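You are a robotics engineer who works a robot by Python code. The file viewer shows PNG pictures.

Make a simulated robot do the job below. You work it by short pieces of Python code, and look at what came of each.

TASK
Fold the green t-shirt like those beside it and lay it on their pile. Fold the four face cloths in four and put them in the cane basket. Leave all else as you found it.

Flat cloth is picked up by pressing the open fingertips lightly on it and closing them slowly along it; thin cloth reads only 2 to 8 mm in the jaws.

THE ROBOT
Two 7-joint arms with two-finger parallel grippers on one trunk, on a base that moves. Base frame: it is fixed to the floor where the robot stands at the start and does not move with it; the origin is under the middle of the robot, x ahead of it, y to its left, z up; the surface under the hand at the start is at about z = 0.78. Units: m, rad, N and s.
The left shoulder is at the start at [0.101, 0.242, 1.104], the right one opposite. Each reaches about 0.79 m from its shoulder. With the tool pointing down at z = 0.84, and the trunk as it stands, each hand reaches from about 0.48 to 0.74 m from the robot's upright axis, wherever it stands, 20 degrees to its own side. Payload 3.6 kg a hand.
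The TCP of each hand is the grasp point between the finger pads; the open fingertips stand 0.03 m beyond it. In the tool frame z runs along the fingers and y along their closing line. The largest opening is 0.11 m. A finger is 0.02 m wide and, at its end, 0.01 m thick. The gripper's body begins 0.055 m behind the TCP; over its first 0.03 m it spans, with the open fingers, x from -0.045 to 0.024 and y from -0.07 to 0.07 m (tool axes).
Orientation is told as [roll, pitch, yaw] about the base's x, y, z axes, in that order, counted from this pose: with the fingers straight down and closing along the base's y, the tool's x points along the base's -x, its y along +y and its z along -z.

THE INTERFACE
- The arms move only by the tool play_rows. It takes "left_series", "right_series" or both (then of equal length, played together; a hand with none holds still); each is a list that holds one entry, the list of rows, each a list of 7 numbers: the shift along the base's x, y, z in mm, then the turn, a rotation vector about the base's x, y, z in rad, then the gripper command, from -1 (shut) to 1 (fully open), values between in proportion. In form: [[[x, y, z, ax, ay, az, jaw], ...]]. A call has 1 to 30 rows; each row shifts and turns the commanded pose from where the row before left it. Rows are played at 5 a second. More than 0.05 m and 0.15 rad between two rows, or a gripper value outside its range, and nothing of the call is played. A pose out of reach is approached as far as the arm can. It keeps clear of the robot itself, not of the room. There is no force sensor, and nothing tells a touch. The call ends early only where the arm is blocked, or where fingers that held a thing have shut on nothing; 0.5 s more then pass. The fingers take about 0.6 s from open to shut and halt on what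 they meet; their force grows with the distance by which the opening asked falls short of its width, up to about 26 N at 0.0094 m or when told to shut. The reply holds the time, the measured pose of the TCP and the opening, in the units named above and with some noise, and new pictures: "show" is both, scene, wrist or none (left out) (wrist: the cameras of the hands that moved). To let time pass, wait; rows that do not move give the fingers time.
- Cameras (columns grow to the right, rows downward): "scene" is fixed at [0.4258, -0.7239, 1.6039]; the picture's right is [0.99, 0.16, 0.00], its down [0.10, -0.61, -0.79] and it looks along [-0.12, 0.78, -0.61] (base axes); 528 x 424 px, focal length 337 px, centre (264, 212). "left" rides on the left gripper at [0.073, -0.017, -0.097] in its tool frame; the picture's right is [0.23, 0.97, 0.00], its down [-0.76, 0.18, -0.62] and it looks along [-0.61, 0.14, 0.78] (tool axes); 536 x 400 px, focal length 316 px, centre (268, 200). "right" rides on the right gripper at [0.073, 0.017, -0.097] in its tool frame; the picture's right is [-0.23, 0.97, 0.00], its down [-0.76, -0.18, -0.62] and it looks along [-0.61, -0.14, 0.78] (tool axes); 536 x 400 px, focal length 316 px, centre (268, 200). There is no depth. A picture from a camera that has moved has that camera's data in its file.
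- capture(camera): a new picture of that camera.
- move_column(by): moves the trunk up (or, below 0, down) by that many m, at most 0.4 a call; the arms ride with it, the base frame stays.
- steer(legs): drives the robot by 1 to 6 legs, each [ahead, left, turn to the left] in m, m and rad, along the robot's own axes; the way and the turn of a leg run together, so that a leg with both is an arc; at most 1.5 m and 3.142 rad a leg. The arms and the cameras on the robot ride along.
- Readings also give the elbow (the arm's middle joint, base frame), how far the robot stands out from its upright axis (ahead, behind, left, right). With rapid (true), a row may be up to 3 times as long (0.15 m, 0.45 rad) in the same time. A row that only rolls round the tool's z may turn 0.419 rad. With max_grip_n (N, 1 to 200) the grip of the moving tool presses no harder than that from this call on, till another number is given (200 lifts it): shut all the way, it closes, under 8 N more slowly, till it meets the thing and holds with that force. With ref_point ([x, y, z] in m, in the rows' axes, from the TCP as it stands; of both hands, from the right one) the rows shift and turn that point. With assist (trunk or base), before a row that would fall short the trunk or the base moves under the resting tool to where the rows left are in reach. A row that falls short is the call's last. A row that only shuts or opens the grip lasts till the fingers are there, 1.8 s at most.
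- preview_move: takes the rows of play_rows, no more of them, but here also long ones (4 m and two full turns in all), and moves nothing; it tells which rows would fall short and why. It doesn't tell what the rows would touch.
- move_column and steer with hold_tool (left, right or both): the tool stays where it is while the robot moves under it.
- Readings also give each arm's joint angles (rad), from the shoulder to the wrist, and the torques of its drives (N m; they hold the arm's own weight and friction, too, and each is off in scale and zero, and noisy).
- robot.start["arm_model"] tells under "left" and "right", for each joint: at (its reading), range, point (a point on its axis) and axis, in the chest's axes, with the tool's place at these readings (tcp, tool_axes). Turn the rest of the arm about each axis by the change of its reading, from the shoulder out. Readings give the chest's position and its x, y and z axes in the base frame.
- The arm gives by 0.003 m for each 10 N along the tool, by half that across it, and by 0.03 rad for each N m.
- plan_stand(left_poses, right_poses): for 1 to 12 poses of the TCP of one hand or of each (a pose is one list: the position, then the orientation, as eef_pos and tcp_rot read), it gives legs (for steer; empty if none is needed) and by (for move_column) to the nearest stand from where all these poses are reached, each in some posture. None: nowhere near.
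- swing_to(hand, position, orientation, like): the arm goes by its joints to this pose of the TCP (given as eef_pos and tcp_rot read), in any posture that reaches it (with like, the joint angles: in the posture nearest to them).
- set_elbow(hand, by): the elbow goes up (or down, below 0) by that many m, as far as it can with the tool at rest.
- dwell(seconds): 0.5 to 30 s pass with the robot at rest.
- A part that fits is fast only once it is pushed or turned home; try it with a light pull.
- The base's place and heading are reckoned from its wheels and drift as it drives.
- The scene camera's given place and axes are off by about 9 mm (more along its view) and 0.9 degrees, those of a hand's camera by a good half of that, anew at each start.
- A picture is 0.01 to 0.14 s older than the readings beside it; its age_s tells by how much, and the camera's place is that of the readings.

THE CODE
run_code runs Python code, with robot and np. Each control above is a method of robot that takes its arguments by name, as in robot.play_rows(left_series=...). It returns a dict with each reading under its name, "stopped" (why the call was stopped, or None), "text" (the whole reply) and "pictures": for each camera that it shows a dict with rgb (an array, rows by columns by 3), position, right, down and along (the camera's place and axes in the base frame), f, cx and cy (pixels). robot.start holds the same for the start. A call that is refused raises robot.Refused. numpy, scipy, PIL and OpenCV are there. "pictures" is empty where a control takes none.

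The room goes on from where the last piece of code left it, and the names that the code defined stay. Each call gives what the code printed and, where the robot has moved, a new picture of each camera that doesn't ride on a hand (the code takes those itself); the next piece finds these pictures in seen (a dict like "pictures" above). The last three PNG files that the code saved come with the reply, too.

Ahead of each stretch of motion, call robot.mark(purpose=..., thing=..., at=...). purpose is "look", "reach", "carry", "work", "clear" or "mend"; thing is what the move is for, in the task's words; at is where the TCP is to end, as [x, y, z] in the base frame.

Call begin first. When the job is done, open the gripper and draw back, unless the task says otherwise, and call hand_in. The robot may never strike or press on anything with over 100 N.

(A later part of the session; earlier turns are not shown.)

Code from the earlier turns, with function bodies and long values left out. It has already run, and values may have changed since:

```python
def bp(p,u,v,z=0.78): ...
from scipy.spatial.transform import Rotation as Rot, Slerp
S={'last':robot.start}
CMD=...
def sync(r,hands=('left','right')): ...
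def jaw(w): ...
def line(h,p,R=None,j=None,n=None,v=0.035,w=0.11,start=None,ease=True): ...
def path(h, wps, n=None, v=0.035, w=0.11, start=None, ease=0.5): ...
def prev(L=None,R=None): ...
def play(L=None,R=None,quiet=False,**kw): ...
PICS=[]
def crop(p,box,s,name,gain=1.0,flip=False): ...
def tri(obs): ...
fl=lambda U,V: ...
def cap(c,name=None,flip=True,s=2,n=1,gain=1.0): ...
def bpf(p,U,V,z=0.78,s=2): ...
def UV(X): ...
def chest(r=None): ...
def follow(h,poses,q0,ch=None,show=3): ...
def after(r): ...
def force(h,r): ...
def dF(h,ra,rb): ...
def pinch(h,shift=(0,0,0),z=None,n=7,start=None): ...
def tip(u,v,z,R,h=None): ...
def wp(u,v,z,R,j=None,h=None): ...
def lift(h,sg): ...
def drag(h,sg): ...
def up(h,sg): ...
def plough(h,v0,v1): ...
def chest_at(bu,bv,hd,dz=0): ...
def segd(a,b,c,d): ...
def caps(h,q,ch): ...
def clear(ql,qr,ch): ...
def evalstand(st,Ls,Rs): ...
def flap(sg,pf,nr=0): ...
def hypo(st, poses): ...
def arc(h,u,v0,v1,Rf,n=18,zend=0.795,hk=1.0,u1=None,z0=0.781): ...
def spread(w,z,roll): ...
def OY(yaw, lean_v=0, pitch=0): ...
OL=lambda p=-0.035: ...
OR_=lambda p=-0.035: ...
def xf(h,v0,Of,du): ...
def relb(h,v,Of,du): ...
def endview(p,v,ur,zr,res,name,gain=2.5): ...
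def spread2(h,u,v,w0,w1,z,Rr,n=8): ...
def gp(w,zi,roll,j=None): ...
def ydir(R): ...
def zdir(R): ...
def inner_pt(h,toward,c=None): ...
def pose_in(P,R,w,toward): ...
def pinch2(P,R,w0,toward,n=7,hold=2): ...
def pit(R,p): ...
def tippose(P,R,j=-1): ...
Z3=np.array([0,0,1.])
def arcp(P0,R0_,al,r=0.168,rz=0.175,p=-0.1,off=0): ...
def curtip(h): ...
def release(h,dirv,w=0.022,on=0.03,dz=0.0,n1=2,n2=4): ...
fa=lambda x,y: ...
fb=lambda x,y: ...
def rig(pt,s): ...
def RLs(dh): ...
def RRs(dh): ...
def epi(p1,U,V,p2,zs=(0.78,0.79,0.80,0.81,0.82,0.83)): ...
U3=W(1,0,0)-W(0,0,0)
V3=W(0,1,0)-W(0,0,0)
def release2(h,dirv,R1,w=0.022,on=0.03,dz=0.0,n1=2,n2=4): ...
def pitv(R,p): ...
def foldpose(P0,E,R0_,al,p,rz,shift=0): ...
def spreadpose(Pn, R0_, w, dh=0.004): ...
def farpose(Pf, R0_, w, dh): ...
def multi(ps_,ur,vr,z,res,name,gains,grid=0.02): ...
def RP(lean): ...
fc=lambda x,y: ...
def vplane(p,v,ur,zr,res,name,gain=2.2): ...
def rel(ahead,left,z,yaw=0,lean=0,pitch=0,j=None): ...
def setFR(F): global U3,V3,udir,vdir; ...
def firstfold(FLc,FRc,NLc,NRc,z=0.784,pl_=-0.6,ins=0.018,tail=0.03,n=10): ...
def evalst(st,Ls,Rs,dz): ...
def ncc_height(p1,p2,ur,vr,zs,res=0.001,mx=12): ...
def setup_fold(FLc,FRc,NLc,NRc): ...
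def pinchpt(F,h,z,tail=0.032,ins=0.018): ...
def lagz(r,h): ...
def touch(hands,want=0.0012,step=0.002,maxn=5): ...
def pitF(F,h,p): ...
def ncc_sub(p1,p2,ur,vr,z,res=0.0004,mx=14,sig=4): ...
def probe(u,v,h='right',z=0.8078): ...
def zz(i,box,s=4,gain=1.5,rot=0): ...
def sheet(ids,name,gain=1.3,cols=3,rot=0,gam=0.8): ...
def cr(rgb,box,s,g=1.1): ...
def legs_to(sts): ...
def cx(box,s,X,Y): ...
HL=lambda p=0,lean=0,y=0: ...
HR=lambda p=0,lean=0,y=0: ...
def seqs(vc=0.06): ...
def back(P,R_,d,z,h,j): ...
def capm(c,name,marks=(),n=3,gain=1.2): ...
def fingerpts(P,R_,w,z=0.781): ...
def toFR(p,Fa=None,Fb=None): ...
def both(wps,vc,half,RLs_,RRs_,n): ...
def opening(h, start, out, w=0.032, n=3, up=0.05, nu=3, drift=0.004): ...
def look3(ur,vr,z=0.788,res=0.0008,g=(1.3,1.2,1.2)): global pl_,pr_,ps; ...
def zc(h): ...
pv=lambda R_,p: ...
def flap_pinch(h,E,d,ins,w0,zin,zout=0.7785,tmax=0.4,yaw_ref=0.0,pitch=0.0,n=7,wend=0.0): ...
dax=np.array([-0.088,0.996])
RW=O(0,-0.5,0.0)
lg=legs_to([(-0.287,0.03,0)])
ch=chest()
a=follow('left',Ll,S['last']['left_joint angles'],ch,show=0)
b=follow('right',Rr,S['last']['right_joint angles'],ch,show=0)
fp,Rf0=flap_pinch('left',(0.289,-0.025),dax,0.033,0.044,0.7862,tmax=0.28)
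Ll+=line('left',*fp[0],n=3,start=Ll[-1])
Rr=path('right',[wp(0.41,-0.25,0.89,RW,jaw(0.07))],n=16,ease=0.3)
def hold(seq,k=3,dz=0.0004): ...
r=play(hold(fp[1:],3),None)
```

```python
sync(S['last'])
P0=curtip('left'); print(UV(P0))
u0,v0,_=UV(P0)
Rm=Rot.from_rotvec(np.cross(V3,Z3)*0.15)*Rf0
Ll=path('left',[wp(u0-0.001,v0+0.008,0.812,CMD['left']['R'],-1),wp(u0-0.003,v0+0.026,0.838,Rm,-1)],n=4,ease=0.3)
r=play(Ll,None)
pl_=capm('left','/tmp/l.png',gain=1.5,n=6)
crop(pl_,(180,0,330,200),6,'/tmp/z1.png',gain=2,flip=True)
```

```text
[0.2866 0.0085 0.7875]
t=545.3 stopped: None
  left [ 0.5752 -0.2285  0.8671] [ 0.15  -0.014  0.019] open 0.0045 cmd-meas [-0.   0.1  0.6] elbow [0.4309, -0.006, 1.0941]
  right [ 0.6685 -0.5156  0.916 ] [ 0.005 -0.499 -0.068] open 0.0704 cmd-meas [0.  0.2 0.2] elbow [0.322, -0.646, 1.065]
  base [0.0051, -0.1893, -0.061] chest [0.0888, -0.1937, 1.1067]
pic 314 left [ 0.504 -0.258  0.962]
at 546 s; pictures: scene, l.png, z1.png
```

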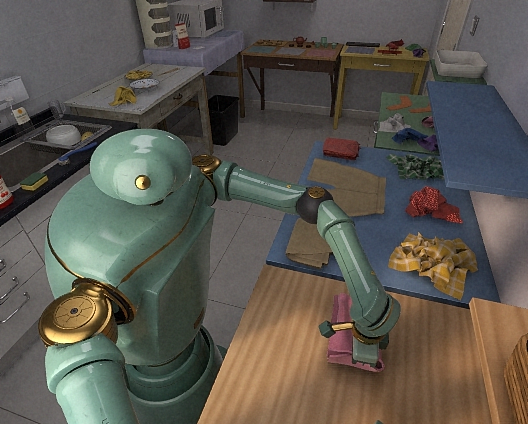

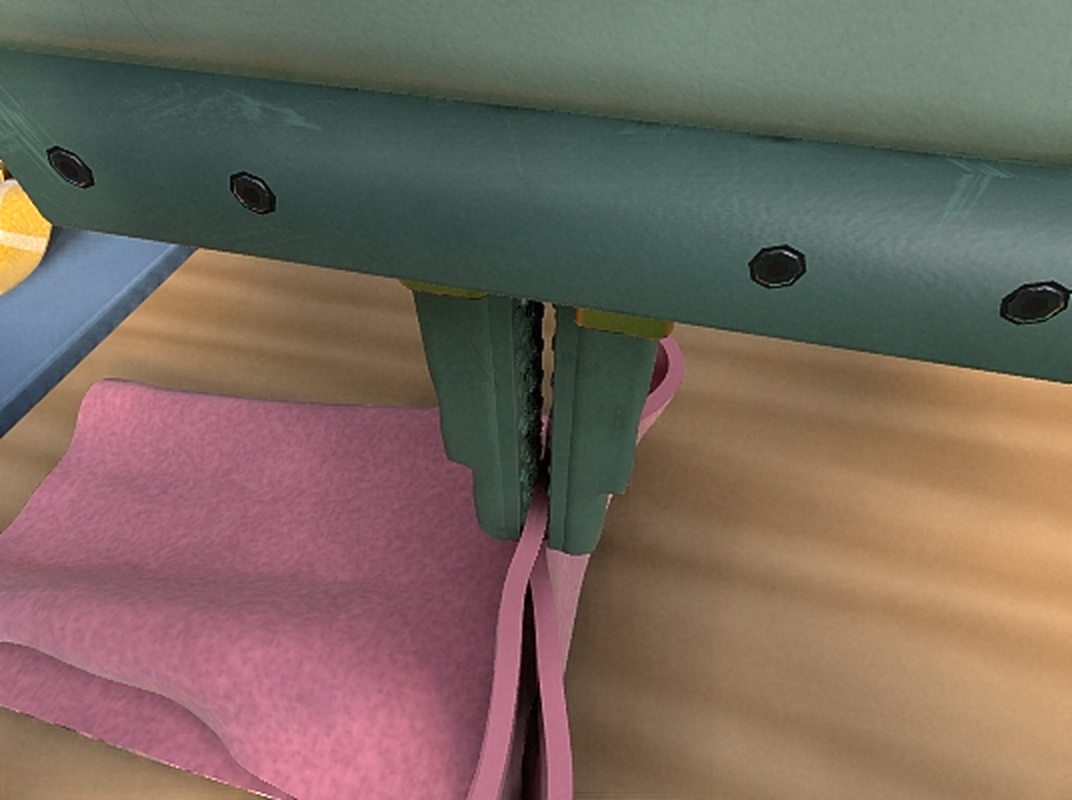

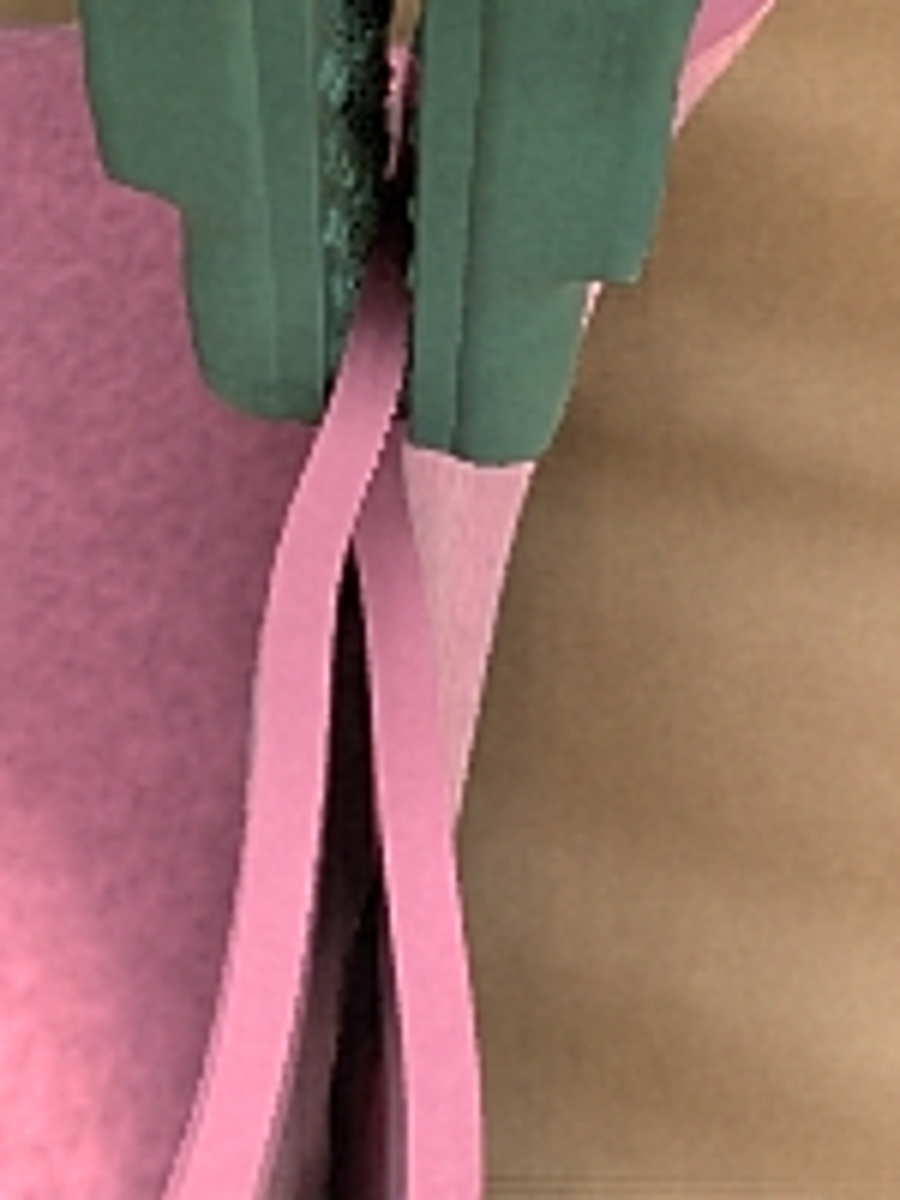

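```python
ps=toFR(cap('scene',n=6))
multi([pl_,ps],(0.16,0.40),(-0.02,0.30),0.783,0.0005,'/tmp/z1.png',[1.5,1.3],grid=0.02)
```

```text
pic 315 scene [ 0.426 -0.719  1.598]
at 546 s; pictures: z1.png
```

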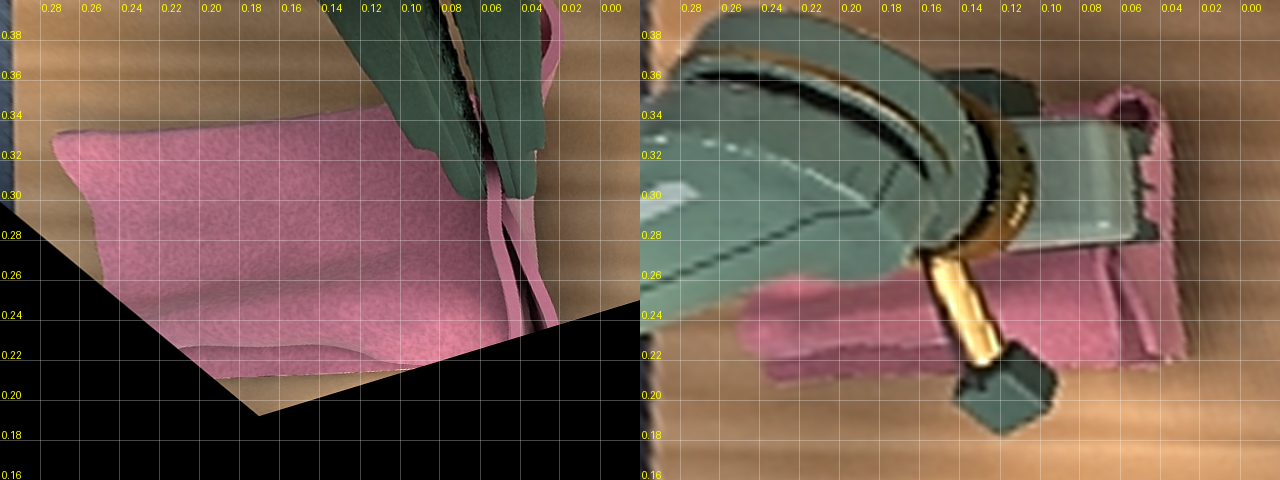

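```python
ln=lambda R_,t: Rot.from_rotvec(U3*t)*R_
Ll=path('left',[wp(0.281,0.075,0.870,Rf0,-1),wp(0.279,0.12,0.880,ln(Rf0,-0.1),-1),wp(0.276,0.175,0.866,ln(Rf0,-0.25),-1),wp(0.273,0.216,0.828,ln(Rf0,-0.35),-1)],n=10,ease=0.3)
r=prev(Ll,None)
if 'every row' in r['text']:
    robot.mark(purpose='work',thing='pink face cloth',at=[float(x) for x in Ll[-1][0]])
    r=play(Ll,None)
    pl_=capm('left','/tmp/l.png',gain=1.5); ps=toFR(cap('scene',n=6))
    multi([pl_,ps],(0.16,0.40),(0.04,0.32),0.783,0.0005,'/tmp/z1.png',[1.5,1.3],grid=0.02)
```

```text
every row is in reach
t=548.1 stopped: None
  left [ 0.5776 -0.0318  0.8557] [-0.349  0.03   0.014] open 0.0041 cmd-meas [ 0.1 -0.1  0.5] elbow [0.3699, 0.2309, 1.0469]
  right [ 0.6685 -0.5155  0.9162] [ 0.005 -0.5   -0.068] open 0.0704 cmd-meas [0.  0.1 0. ] elbow [0.322, -0.646, 1.065]
  base [0.0051, -0.1893, -0.061] chest [0.0887, -0.1935, 1.1068]
pic 316 left [ 0.51  -0.012  0.956]
pic 317 scene [ 0.426 -0.719  1.598]
at 548 s; pictures: scene, l.png, z1.png
```

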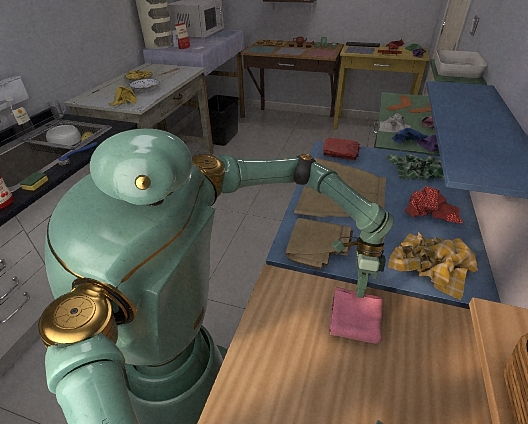

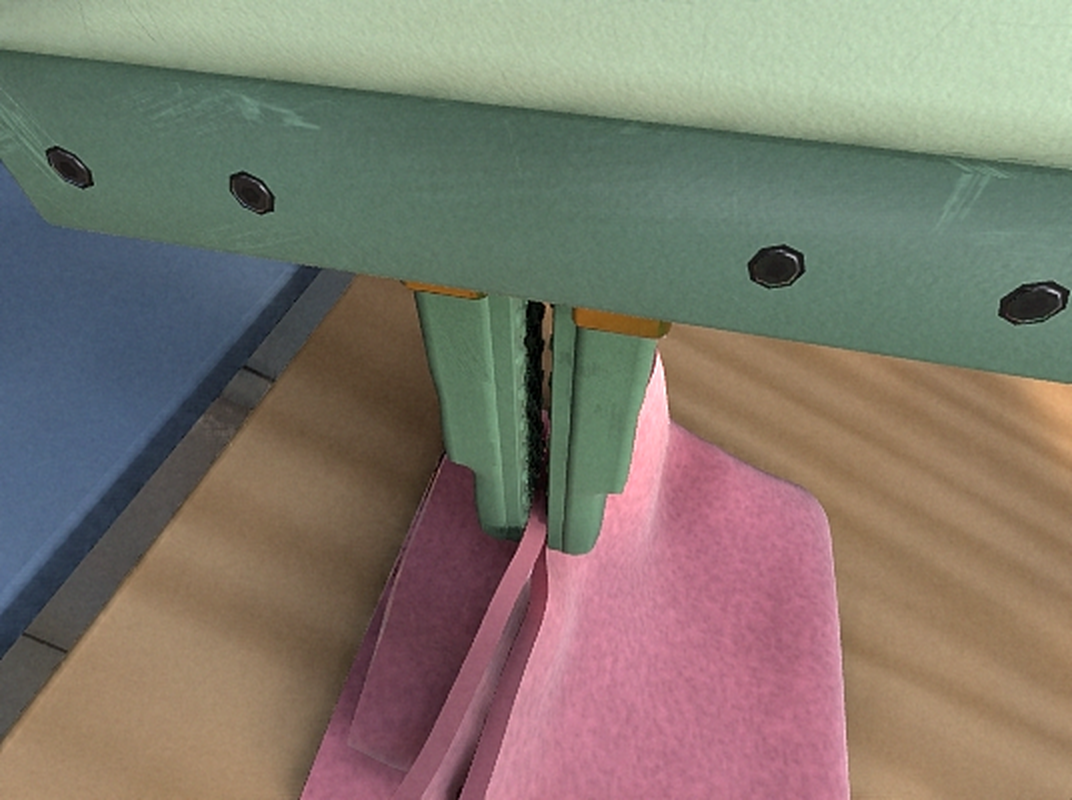

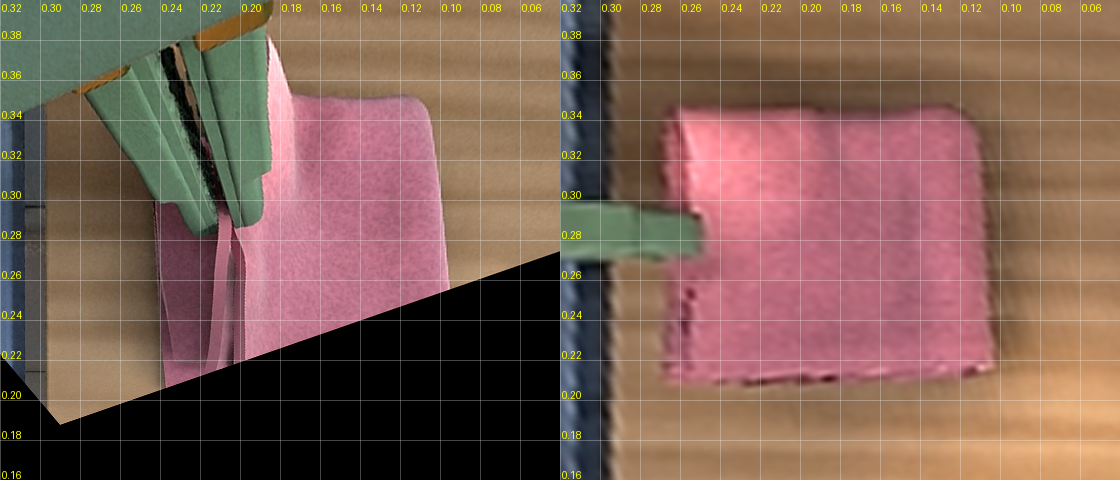

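```python
sync(S['last'])
Re=ln(Rf0,-0.45)
Ll=path('left',[wp(0.272,0.229,0.813,Re,-1),wp(0.272,0.233,0.80,Re,-1,'left')],n=4,ease=0.3)
p,R_,j=Ll[-1]; P=p+0.03*zdir(R_)
Ll+=[tippose(P+V3*0.004+Z3*0.004,R_,jaw(0.016)),tippose(P+V3*0.014+Z3*0.012,R_,jaw(0.022))]
Ll+=path('left',[wp(0.265,0.25,0.845,ln(Rf0,-0.3),jaw(0.04)),wp(0.25,0.22,0.88,ln(Rf0,-0.1),jaw(0.05))],n=5,start=Ll[-1])
robot.mark(purpose='work',thing='pink face cloth',at=[float(x) for x in Ll[3][0]])
r=play(Ll[:4],None,quiet=True)
robot.mark(purpose='clear',thing='pink face cloth',at=[float(x) for x in Ll[-1][0]])
r=play(Ll[4:],None)
pl_=capm('left','/tmp/l.png',gain=1.3); ps=toFR(cap('scene',n=6))
multi([pl_,ps],(0.16,0.40),(0.04,0.32),0.795,0.0005,'/tmp/z1.png',[1.3,1.3],grid=0.02)
```

```text
t=551.4 stopped: None
  left [ 0.5546 -0.0337  0.91  ] [-0.096  0.007  0.026] open 0.0505 cmd-meas [-0.   0.1 -0.1] elbow [0.3841, 0.2191, 1.1]
  right [ 0.6685 -0.5152  0.9162] [ 0.004 -0.501 -0.066] open 0.0704 cmd-meas [ 0.  -0.3  0. ] elbow [0.322, -0.646, 1.065]
  base [0.0051, -0.1893, -0.061] chest [0.0887, -0.1933, 1.1067]
pic 318 left [ 0.485 -0.04   1.01 ]
pic 319 scene [ 0.426 -0.719  1.598]
at 551 s; pictures: scene, l.png, z1.png
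```

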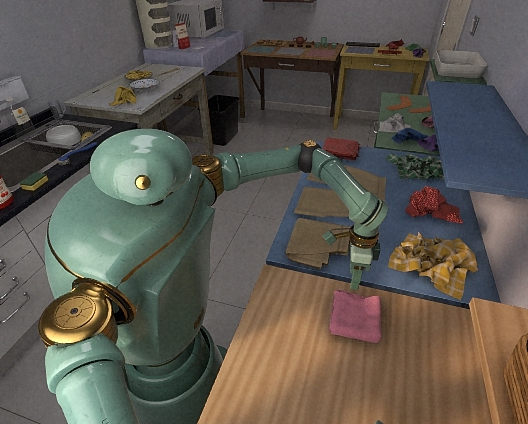

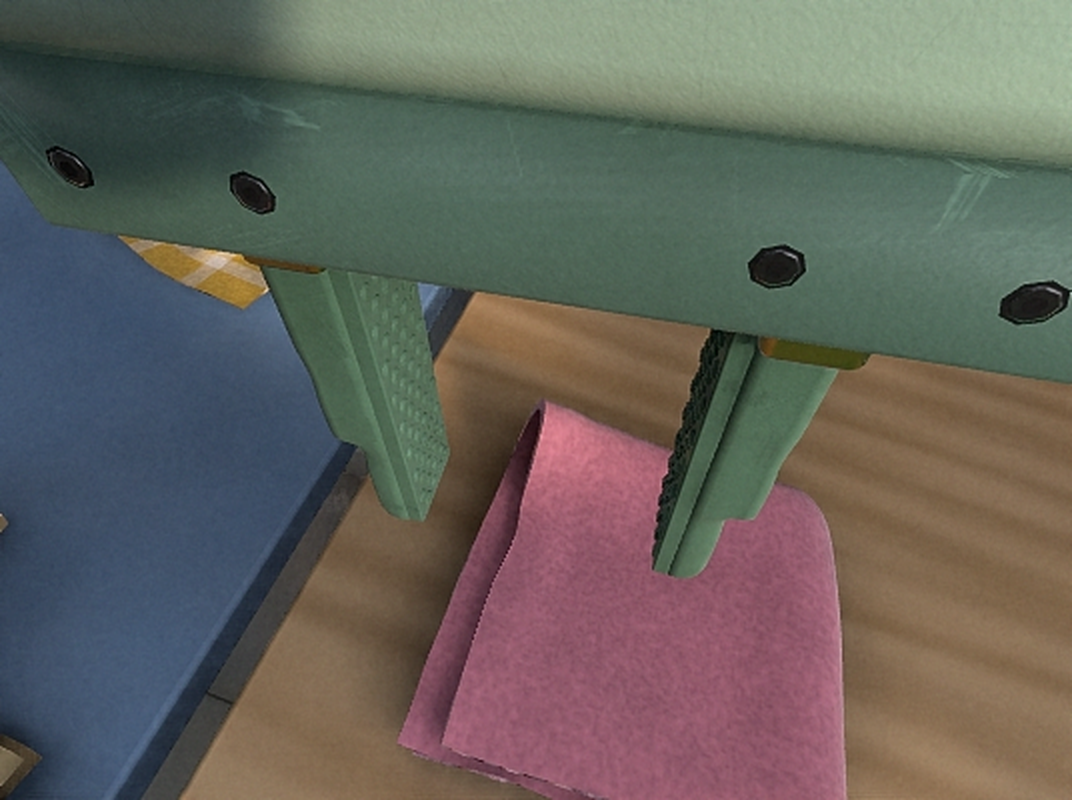

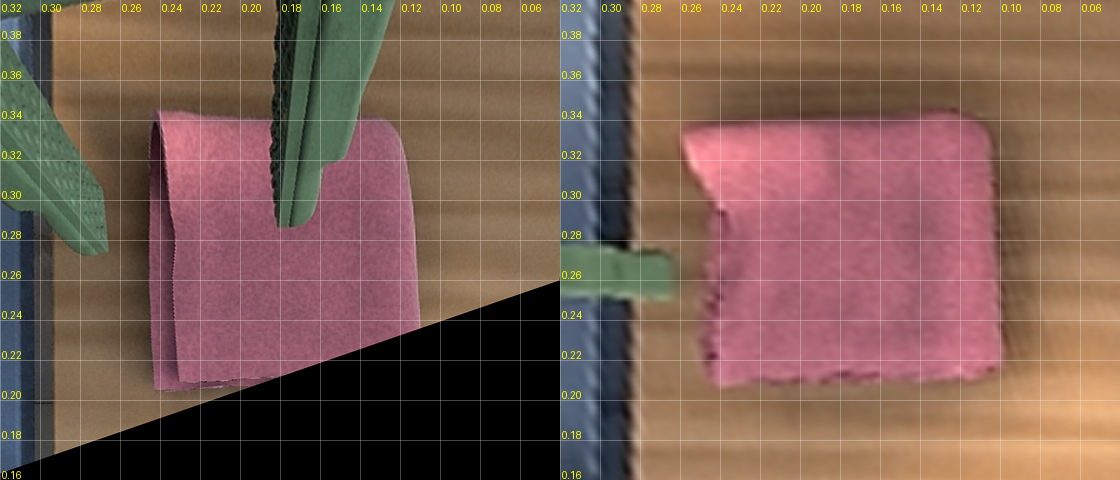

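```python
pr_=cap('right',n=12)
crop(pr_,(115,50,345,200),6,'/tmp/z1.png',gain=1.7,flip=True)
crop(PICS[14],(0,160,170,305),7,'/tmp/z2.png',gain=1.2,flip=True)
crop(PICS[43],(0,110,170,240),7,'/tmp/z3.png',gain=1.2,flip=True)
```

```text
pic 320 right [ 0.568 -0.492  0.966]
at 551 s; pictures: z1.png, z2.png, z3.png
```

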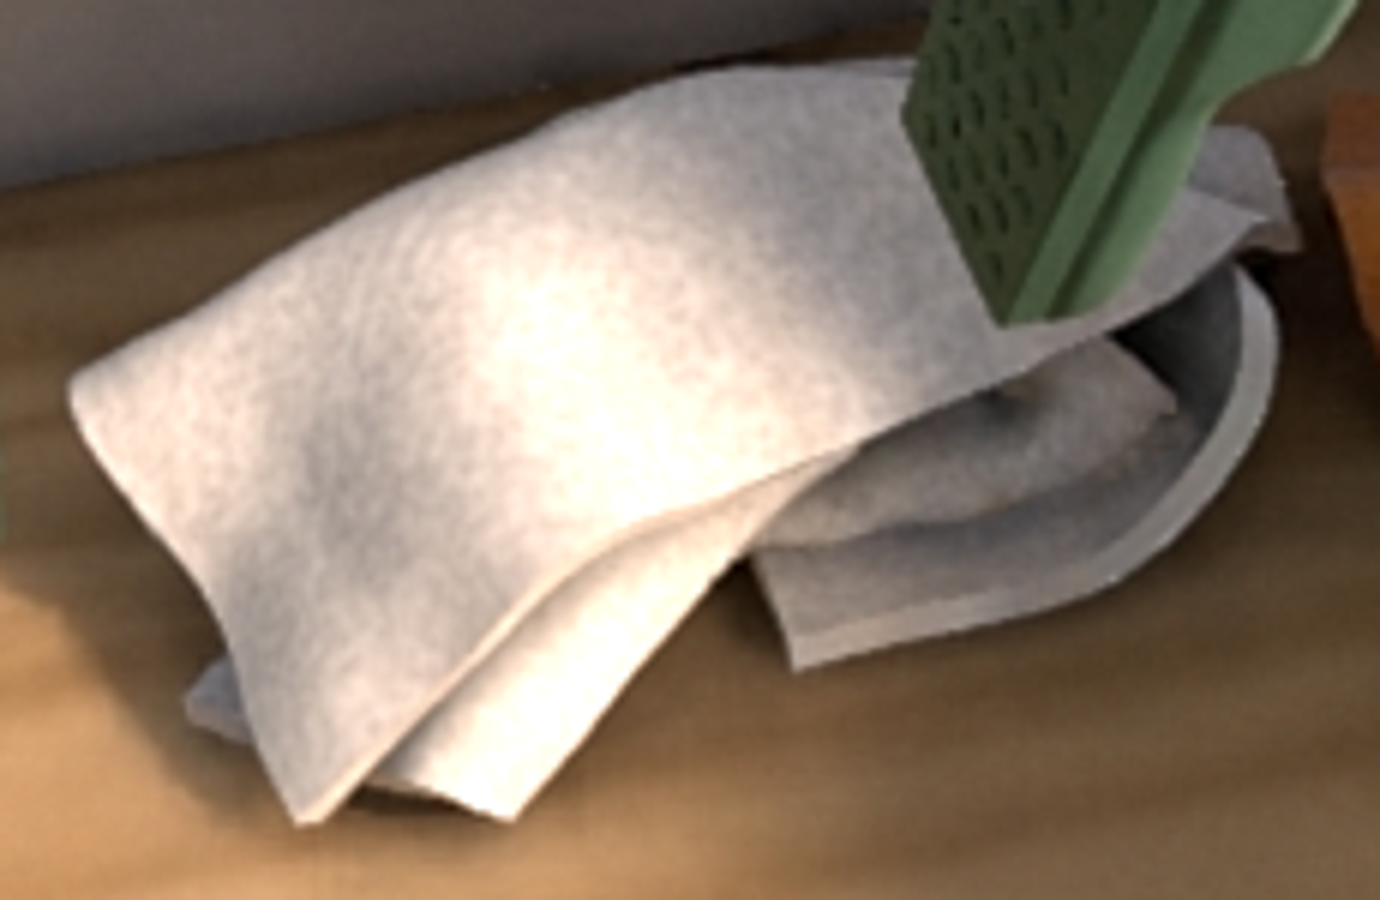

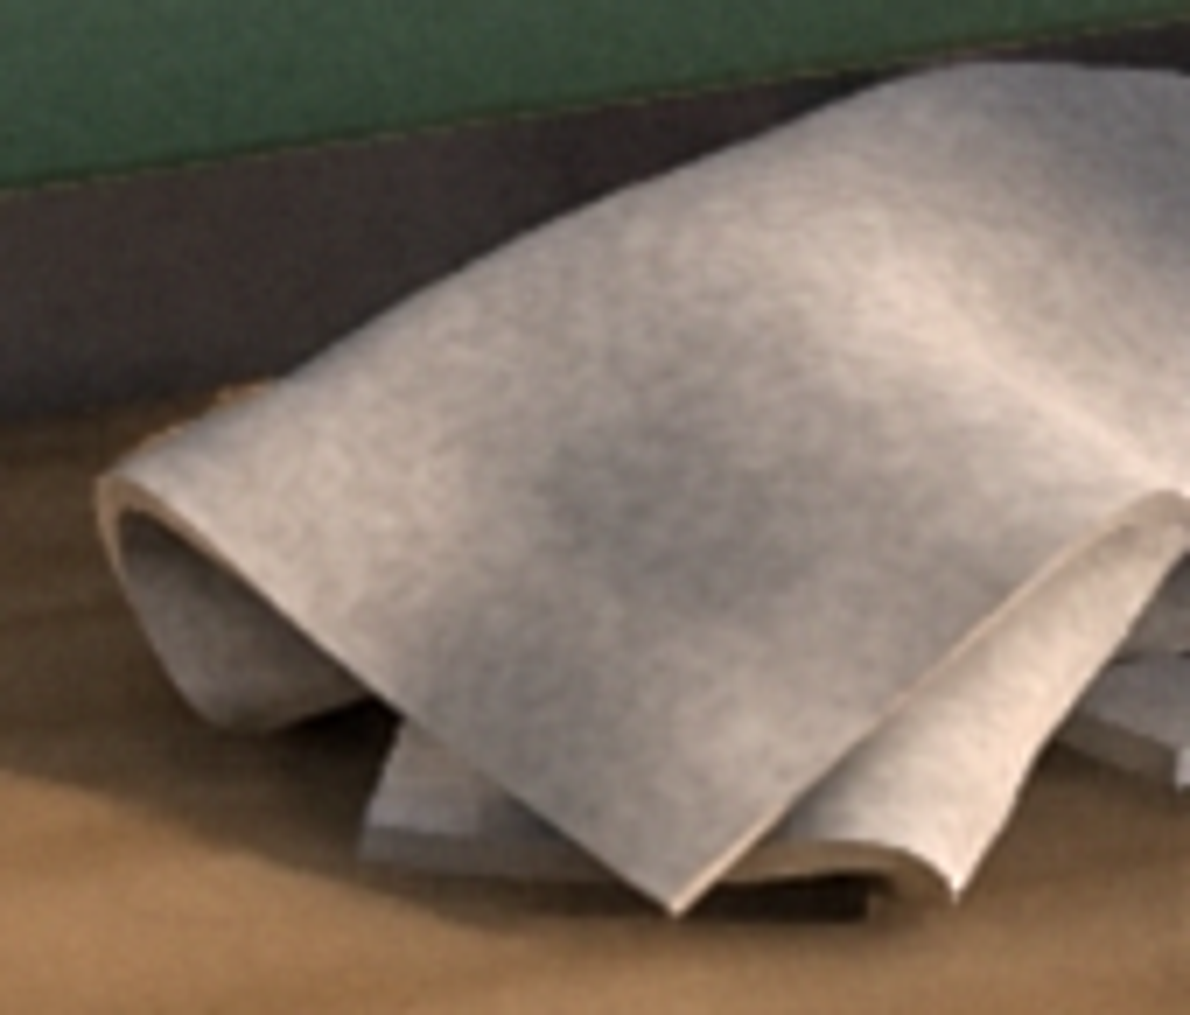

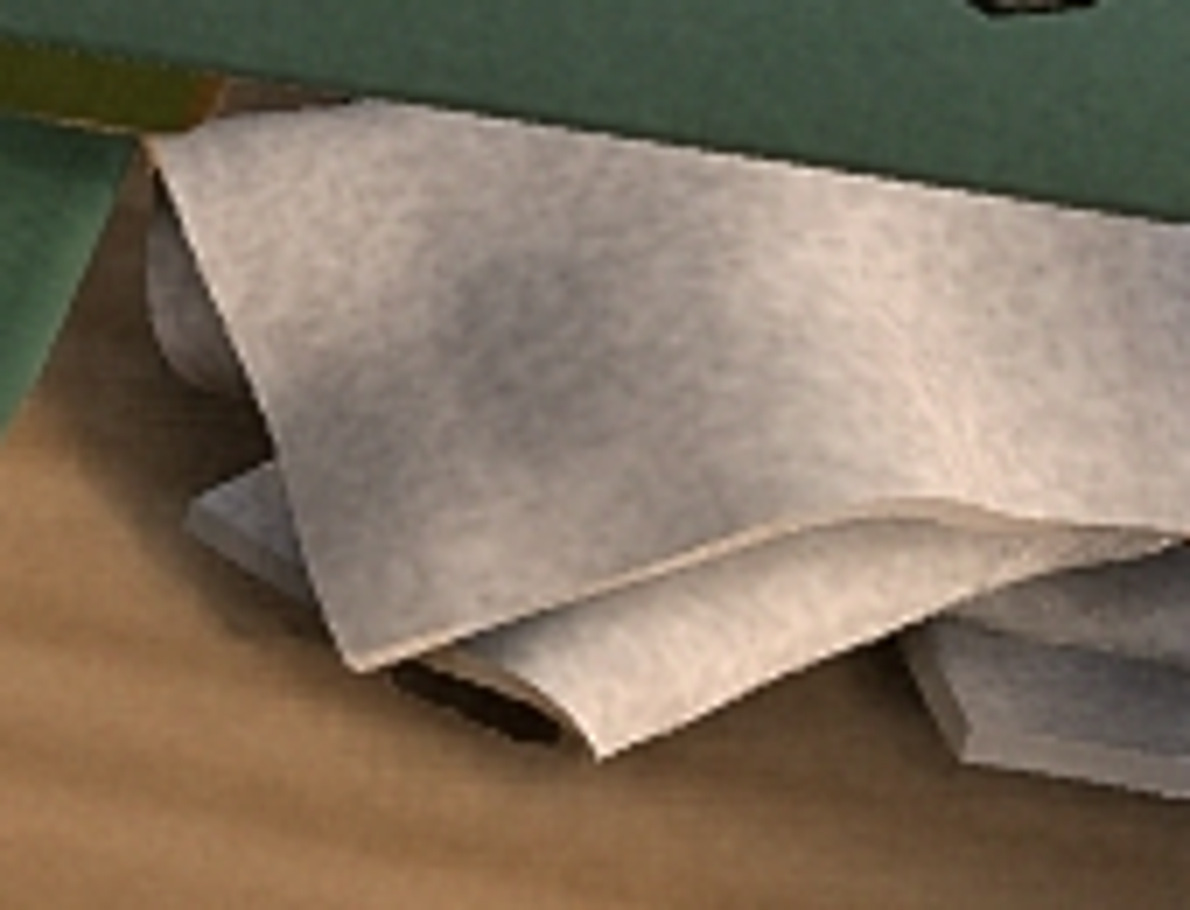

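```python
a=PICS[320]; b=toFR(PICS[14]); c_=toFR(PICS[43])
ba=(115,50,345,200); bb=(0,160,170,305); bc=(0,110,170,240)
for nm,pa,pb,pc in [('E',(305,824),(675,914),(358,670)),('F',(187,712),(362,855),(186,528)),('roll',(513,822),(955,895),(600,760)),('fold',(70,398),(100,485),(145,145)),('G',(797,668),(1182,785),(965,760)),('edgebump',(640,525),(1165,490),(905,503))]:
    X,e=tri([(a,*cx(ba,6,*pa)),(b,*cx(bb,7,*pb)),(c_,*cx(bc,7,*pc))]); print(nm,UV(X).round(3),e)
```

```text
E [ 0.459 -0.232  0.788] [array([-6.5, -9.2]), array([1.2, 4.7]), array([4.7, 6. ])]
F [ 0.485 -0.219  0.785] [array([-5.8, -8.6]), array([1.2, 4.3]), array([3.6, 5.6])]
roll [ 0.454 -0.255  0.787] [array([-6.3, -8.8]), array([1.3, 3.6]), array([4.6, 6.6])]
fold [ 0.519 -0.21   0.815] [array([-5.1, -5.6]), array([0. , 3.5]), array([3.8, 3.9])]
G [ 0.469 -0.297  0.784] [array([-7. , -8.5]), array([1.3, 4.3]), array([6. , 6.3])]
edgebump [ 0.46  -0.275  0.819] [array([-5.9, -9.2]), array([3. , 3.5]), array([2.4, 6.6])]
at 551 s; pictures: none, as the robot has not moved
```

```python
d_=toFR(PICS[39]); e_=toFR(PICS[48])
for nm,pa,pb,pc in [('E',(305,824),(675,914),(358,670)),('F',(187,712),(362,855),(186,528)),('roll',(513,822),(955,895),(600,760)),('fold',(70,398),(100,485),(145,145)),('G',(797,668),(1182,785),(965,760)),('edgebump',(640,525),(1165,490),(905,503))]:
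    X,e=tri([(b,*cx(bb,7,*pb)),(c_,*cx(bc,7,*pc))]); print(nm,UV(X).round(3),e, 'now',UV(bp(a,*cx(ba,6,*pa),X[2])).round(3), 'at z .78',UV(bp(a,*cx(ba,6,*pa),0.78)).round(3))
```

```text
E [ 0.465 -0.239  0.78 ] [array([-0.3, -0.8]), array([-0. ,  0.7])] now [ 0.477 -0.229  0.78 ] at z .78 [ 0.477 -0.229  0.78 ]
F [ 0.491 -0.225  0.777] [array([-0.4, -0.8]), array([-0. ,  0.8])] now [ 0.505 -0.215  0.777] at z .78 [ 0.501 -0.215  0.78 ]
roll [ 0.458 -0.262  0.78 ] [array([-0.7, -1.5]), array([-0.1,  1.3])] now [ 0.469 -0.254  0.78 ] at z .78 [ 0.469 -0.254  0.78 ]
fold [ 0.53  -0.217  0.808] [array([-0.3, -0.7]), array([0. , 0.7])] now [ 0.54  -0.205  0.808] at z .78 [ 0.584 -0.2    0.78 ]
G [ 0.475 -0.307  0.775] [array([-0.4, -0.8]), array([-0. ,  0.7])] now [ 0.487 -0.298  0.775] at z .78 [ 0.483 -0.296  0.78 ]
edgebump [ 0.459 -0.277  0.816] [array([-0.7, -1.3]), array([0. , 1.3])] now [ 0.474 -0.275  0.816] at z .78 [ 0.518 -0.285  0.78 ]
at 551 s; pictures: none, as the robot has not moved
```

```python
sync(S['last'])
fp,Rw0=flap_pinch('right',(0.501,-0.220),(0.3,-0.95),0.022,0.04,0.799,zout=0.786,tmax=0.35,pitch=-0.55)
print(zdir(fp[0][1]),Rw0.as_euler('xyz'))
p,R_,j=fp[0]
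Rr=path('right',[(p-zdir(R_)*0.045,R_,j)],n=7)
r=prev(None,Rr+fp)
if 'every row' in r['text']:
    robot.mark(purpose='reach',thing='white face cloth',at=[float(x) for x in Rr[-1][0]])
    r=play(None,Rr)
    y=ydir(R_); c0=p+0.03*zdir(R_)
    pr_=capm('right','/tmp/r.png',[c0+y*0.02,c0-y*0.02],gain=1.3,n=6)
```

```text
[ 0.5734 -0.1454 -0.8062] [-0.     -0.55    0.2391]
every row is in reach
t=553.3 stopped: None
  left [ 0.5547 -0.0337  0.9099] [-0.098  0.007  0.026] open 0.0505 cmd-meas [-0.1  0.   0.1] elbow [0.3841, 0.2191, 1.1]
  right [ 0.7323 -0.4843  0.8606] [-0.391 -0.51   0.44 ] open 0.0404 cmd-meas [ 0.9 -0.2 -0.1] elbow [0.363, -0.58, 1.0382]
  base [0.0051, -0.1893, -0.061] chest [0.0888, -0.1934, 1.1067]
pic 321 right [ 0.624 -0.479  0.897]
at 553 s; pictures: scene, r.png
```

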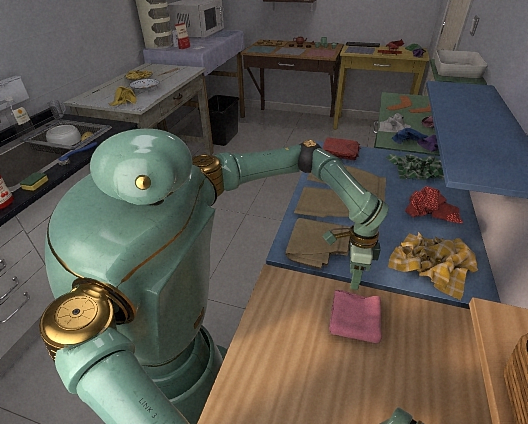

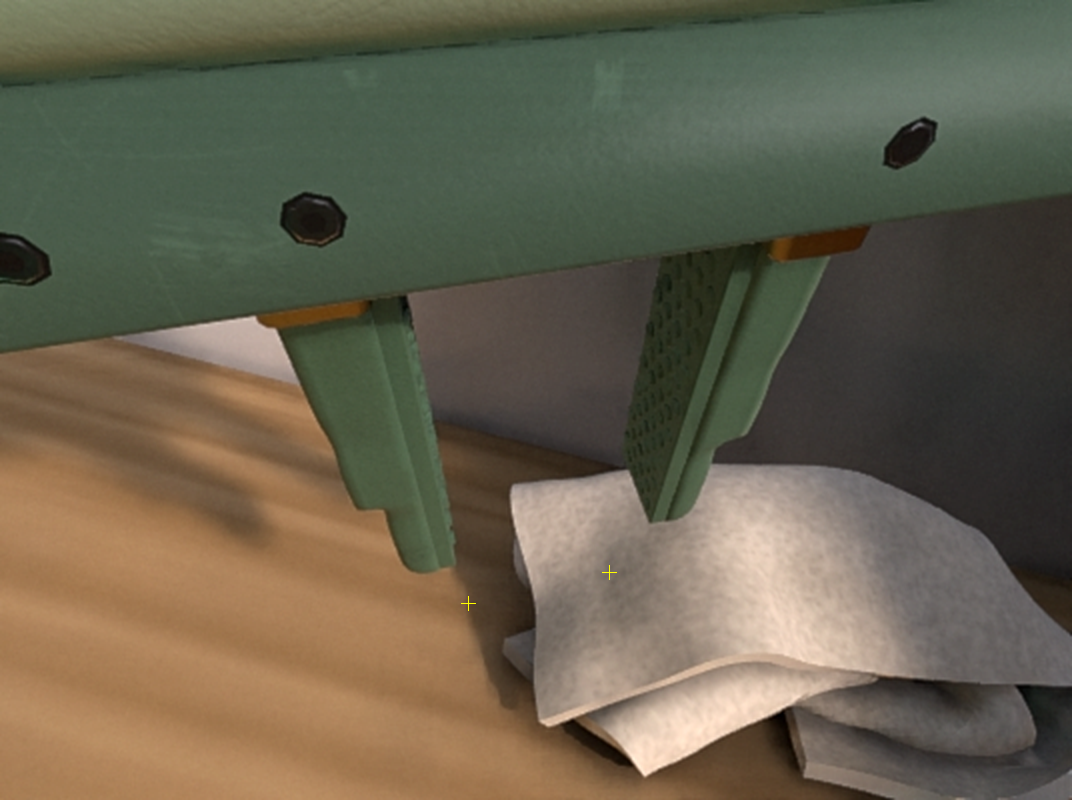

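```python
for nm,pa,pn in [('E',(305,824),(543,726)),('F',(187,712),(504,650)),('roll',(513,822),(645,777)),('fold',(70,398),(511,490)),('G',(797,668),(805,779)),('edgebump',(640,525),(750,657))]:
    X,e=tri([(a,*cx(ba,6,*pa)),(pr_,*fl(*pn))]); print(nm,UV(X).round(3),e)
```

```text
E [ 0.466 -0.229  0.79 ] [array([-0.8, -1.1]), array([0.4, 2.3])]
F [ 0.498 -0.216  0.781] [array([-1.3, -0.9]), array([1.1, 2. ])]
roll [ 0.461 -0.253  0.788] [array([-0.4, -0.8]), array([0.1, 1.6])]
fold [ 0.533 -0.207  0.812] [array([-1. , -0.1]), array([1.1, 0.8])]
G [ 0.479 -0.295  0.782] [array([-0.6, -1.2]), array([0.4, 2.4])]
edgebump [ 0.491 -0.279  0.802] [array([0.1, 0.1]), array([-0.1, -0.1])]
at 553 s; pictures: none, as the robot has not moved
```

```python
sync(S['last'])
fp,Rw0=flap_pinch('right',(0.488,-0.222),(0.3,-0.95),0.022,0.038,0.795,zout=0.786,tmax=0.33,pitch=-0.55,n=6)
Rr=line('right',*fp[0],n=4)+hold(fp[1:],4)
robot.mark(purpose='reach',thing='white face cloth',at=[float(x) for x in Rr[-1][0]])
r=play(None,Rr,max_grip_n=10)
pr_=capm('right','/tmp/r.png',gain=1.3,n=4)
```

```text
t=556.3 stopped: None
  left [ 0.5548 -0.0335  0.9099] [-0.098  0.007  0.026] open 0.0505 cmd-meas [-0.1 -0.2  0. ] elbow [0.3841, 0.2191, 1.1]
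  right [ 0.7506 -0.51    0.8285] [-0.379 -0.524  0.433] open 0.0 cmd-meas [-0.3 -0.5 -0.2] elbow [0.3668, -0.5671, 1.0271]
  base [0.0051, -0.1893, -0.061] chest [0.0889, -0.1933, 1.1064]
pic 322 right [ 0.642 -0.505  0.865]
at 556 s; pictures: scene, r.png
```

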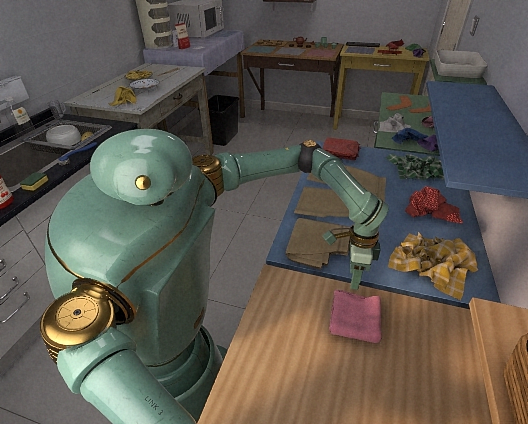

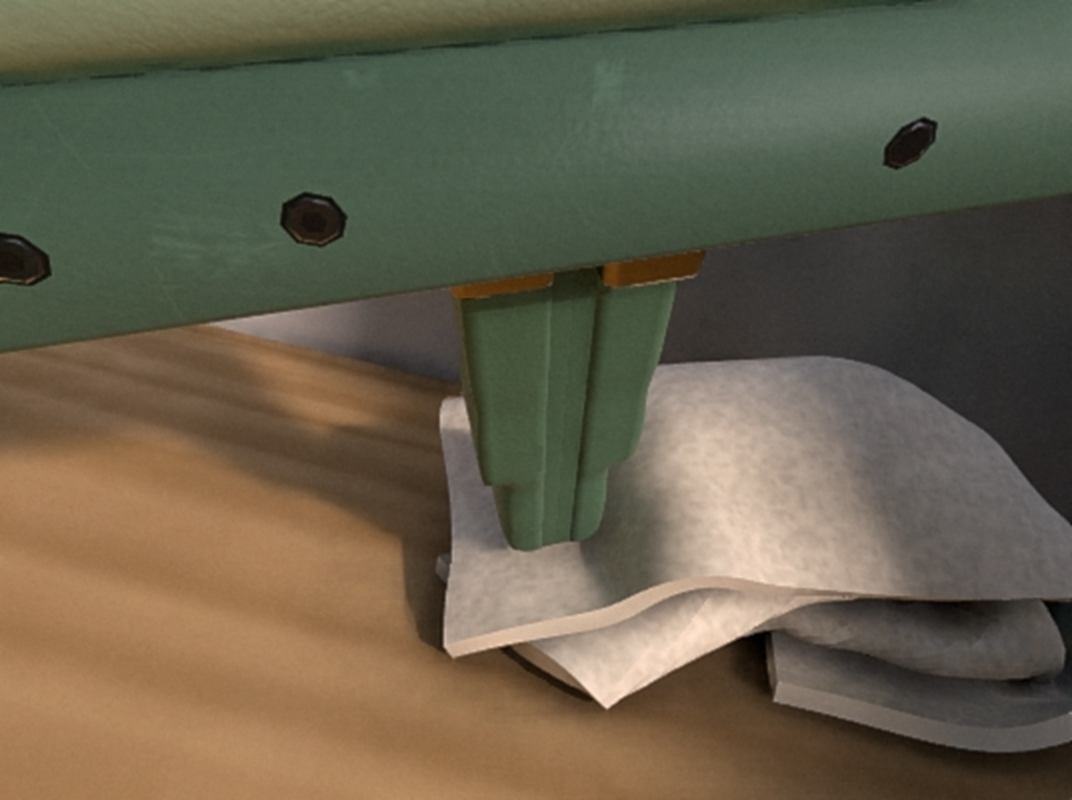

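```python
sync(S['last'])
fp,Rw0=flap_pinch('right',(0.481,-0.2235),(0.3,-0.95),0.021,0.038,0.790,zout=0.7795,tmax=0.45,pitch=-0.55,n=6)
p,R_,j=fp[0]
Rr=path('right',[(CMD['right']['p']+Z3*0.012,CMD['right']['R'],jaw(0.01)),(p+Z3*0.012,R_,j),(p,R_,j)],n=6)
r=prev(None,Rr+fp)
if 'every row' in r['text']:
    robot.mark(purpose='mend',thing='white face cloth',at=[float(x) for x in fp[-1][0]])
    r=play(None,Rr)
    pr_=capm('right','/tmp/r.png',gain=1.3,n=4)
```

```text
every row is in reach
t=558.1 stopped: None
  left [ 0.5547 -0.0336  0.9099] [-0.098  0.007  0.026] open 0.0505 cmd-meas [0.1 0.1 0. ] elbow [0.3841, 0.2191, 1.1]
  right [ 0.7395 -0.4939  0.8169] [-0.328 -0.524  0.407] open 0.0389 cmd-meas [-0.5 -0.1 -0. ] elbow [0.3629, -0.571, 1.0201]
  base [0.0051, -0.1893, -0.061] chest [0.0889, -0.1933, 1.1064]
pic 323 right [ 0.632 -0.491  0.855]
at 558 s; pictures: scene, r.png
```

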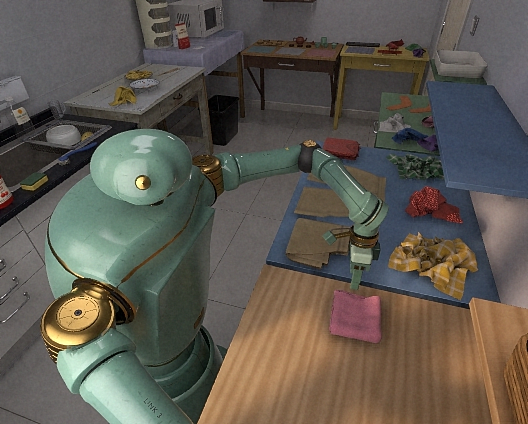

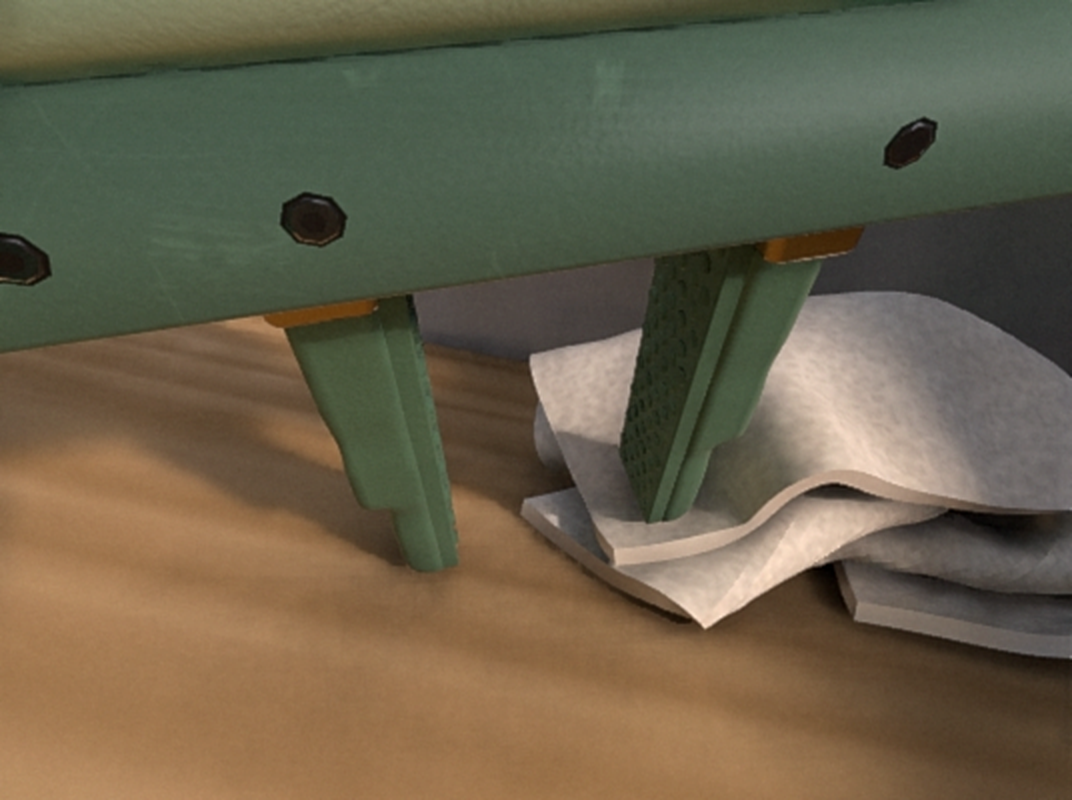

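```python
for U,V,z in [(612,563,0.788),(612,563,0.793),(570,475,0.795),(720,545,0.79),(520,515,0.78),(705,628,0.785),(610,585,0.783),(650,521,0.791),(457,565,0.779)]: print((U,V),UV(bpf(pr_,U,V,z)).round(3))
print(UV(inner_pt('right',-V3)),UV(inner_pt('right',V3)))
```

```text
(612, 563) [ 0.473 -0.242  0.788]
(612, 563) [ 0.465 -0.241  0.793]
(570, 475) [ 0.498 -0.231  0.795]
(720, 545) [ 0.487 -0.266  0.79 ]
(520, 515) [ 0.502 -0.22   0.78 ]
(705, 628) [ 0.462 -0.26   0.785]
(610, 585) [ 0.473 -0.243  0.783]
(650, 521) [ 0.49  -0.251  0.791]
(457, 565) [ 0.476 -0.21   0.779]
[ 0.4873 -0.2435  0.7975] [ 0.4763 -0.2087  0.787 ]
at 558 s; pictures: none, as the robot has not moved
```

```python
sync(S['last'])
R_=CMD['right']['R']; Dw=U3*0.3-V3*0.95; Pi=inner_pt('right',Dw); Po=inner_pt('right',-Dw)
P1=Pi+Dw*0.007+U3*0.002
Rr=[pose_in(Pi+Z3*0.007,R_,0.039,Dw),pose_in(P1+Z3*0.007,R_,0.046,Dw),pose_in(P1-Z3*0.001,R_,0.046,Dw)]
for i in range(1,5): Rr.append(pose_in(P1-Z3*(0.001+0.0004*i)-Dw*0.006*i-U3*0.0015*i,R_,0.046-0.003*i,Dw))
r=play(None,Rr)
pr_=capm('right','/tmp/r.png',gain=1.3,n=4)
```

```text
t=559.9 stopped: None
  left [ 0.5545 -0.0336  0.91  ] [-0.098  0.007  0.026] open 0.0505 cmd-meas [ 0.2  0.  -0.1] elbow [0.3841, 0.2191, 1.1]
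  right [ 0.732  -0.4797  0.8156] [-0.326 -0.527  0.401] open 0.0354 cmd-meas [-0.   0.7 -0.7] elbow [0.362, -0.572, 1.0169]
  base [0.0051, -0.1893, -0.061] chest [0.0887, -0.1933, 1.1064]
pic 324 right [ 0.624 -0.476  0.854]
at 560 s; pictures: scene, r.png
```

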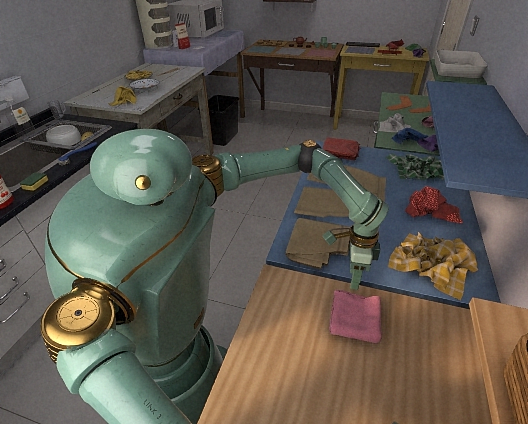

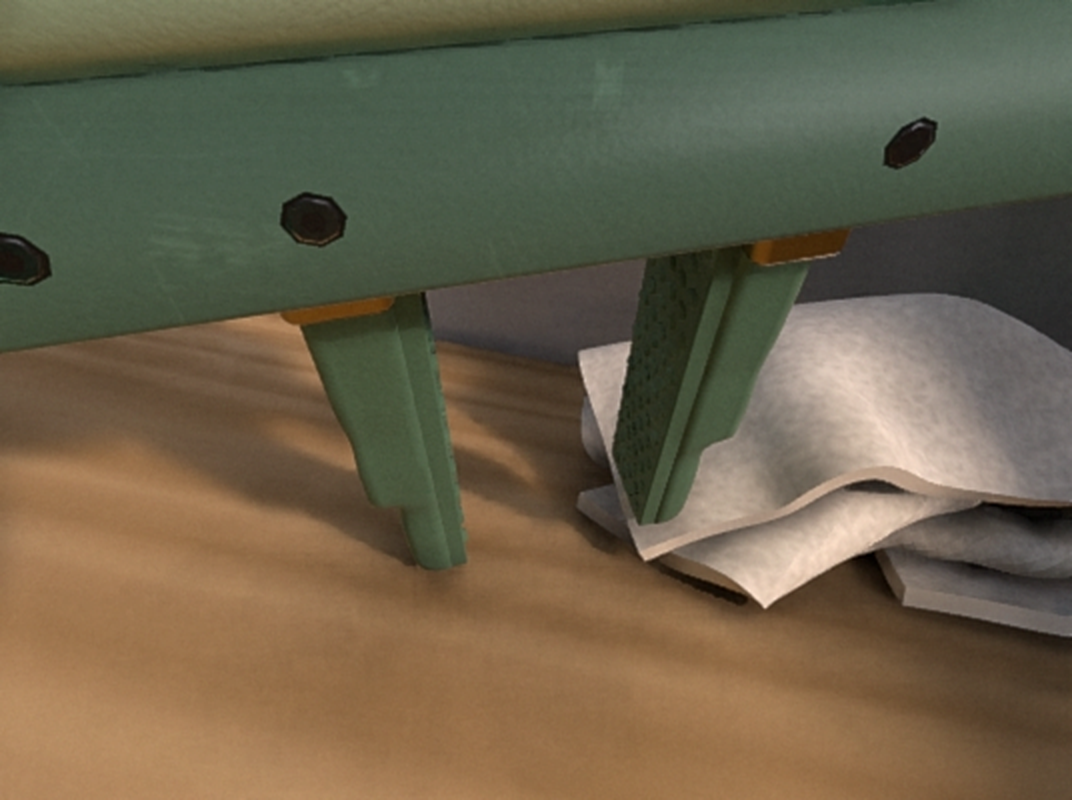

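```python
for nm,pa,z in [('G',(795,662),0.781),('leftedge',(752,555),0.782),('front',(950,625),0.782),('front2',(1110,580),0.784),('inner lobe',(900,530),0.783),('inner lobe2',(780,545),0.783)]:
    print(nm,UV(bp(a,*cx(ba,6,*pa),z)).round(3))
for nm,U,V,z in [('G',905,600,0.782),('roll',766,607,0.786),('le',880,555,0.782),('fr',1060,632,0.782)]: print(nm,UV(bpf(pr_,U,V,z)).round(3))
X,e=tri([(PICS[323],*fl(1060,513)),(pr_,*fl(1065,505))])
multi([a,PICS[321],pr_],(0.44,0.56),(-0.38,-0.2),0.782,0.0004,'/tmp/z1.png',[1.6,1.5,1.5],grid=0.02)
```

```text
G [ 0.483 -0.296  0.781]
leftedge [ 0.504 -0.297  0.782]
front [ 0.482 -0.318  0.782]
front2 [ 0.481 -0.34   0.784]
inner lobe [ 0.501 -0.319  0.783]
inner lobe2 [ 0.503 -0.301  0.783]
G [ 0.482 -0.297  0.782]
roll [ 0.461 -0.259  0.786]
le [ 0.503 -0.3    0.782]
fr [ 0.48  -0.33   0.782]
at 560 s; pictures: z1.png
```

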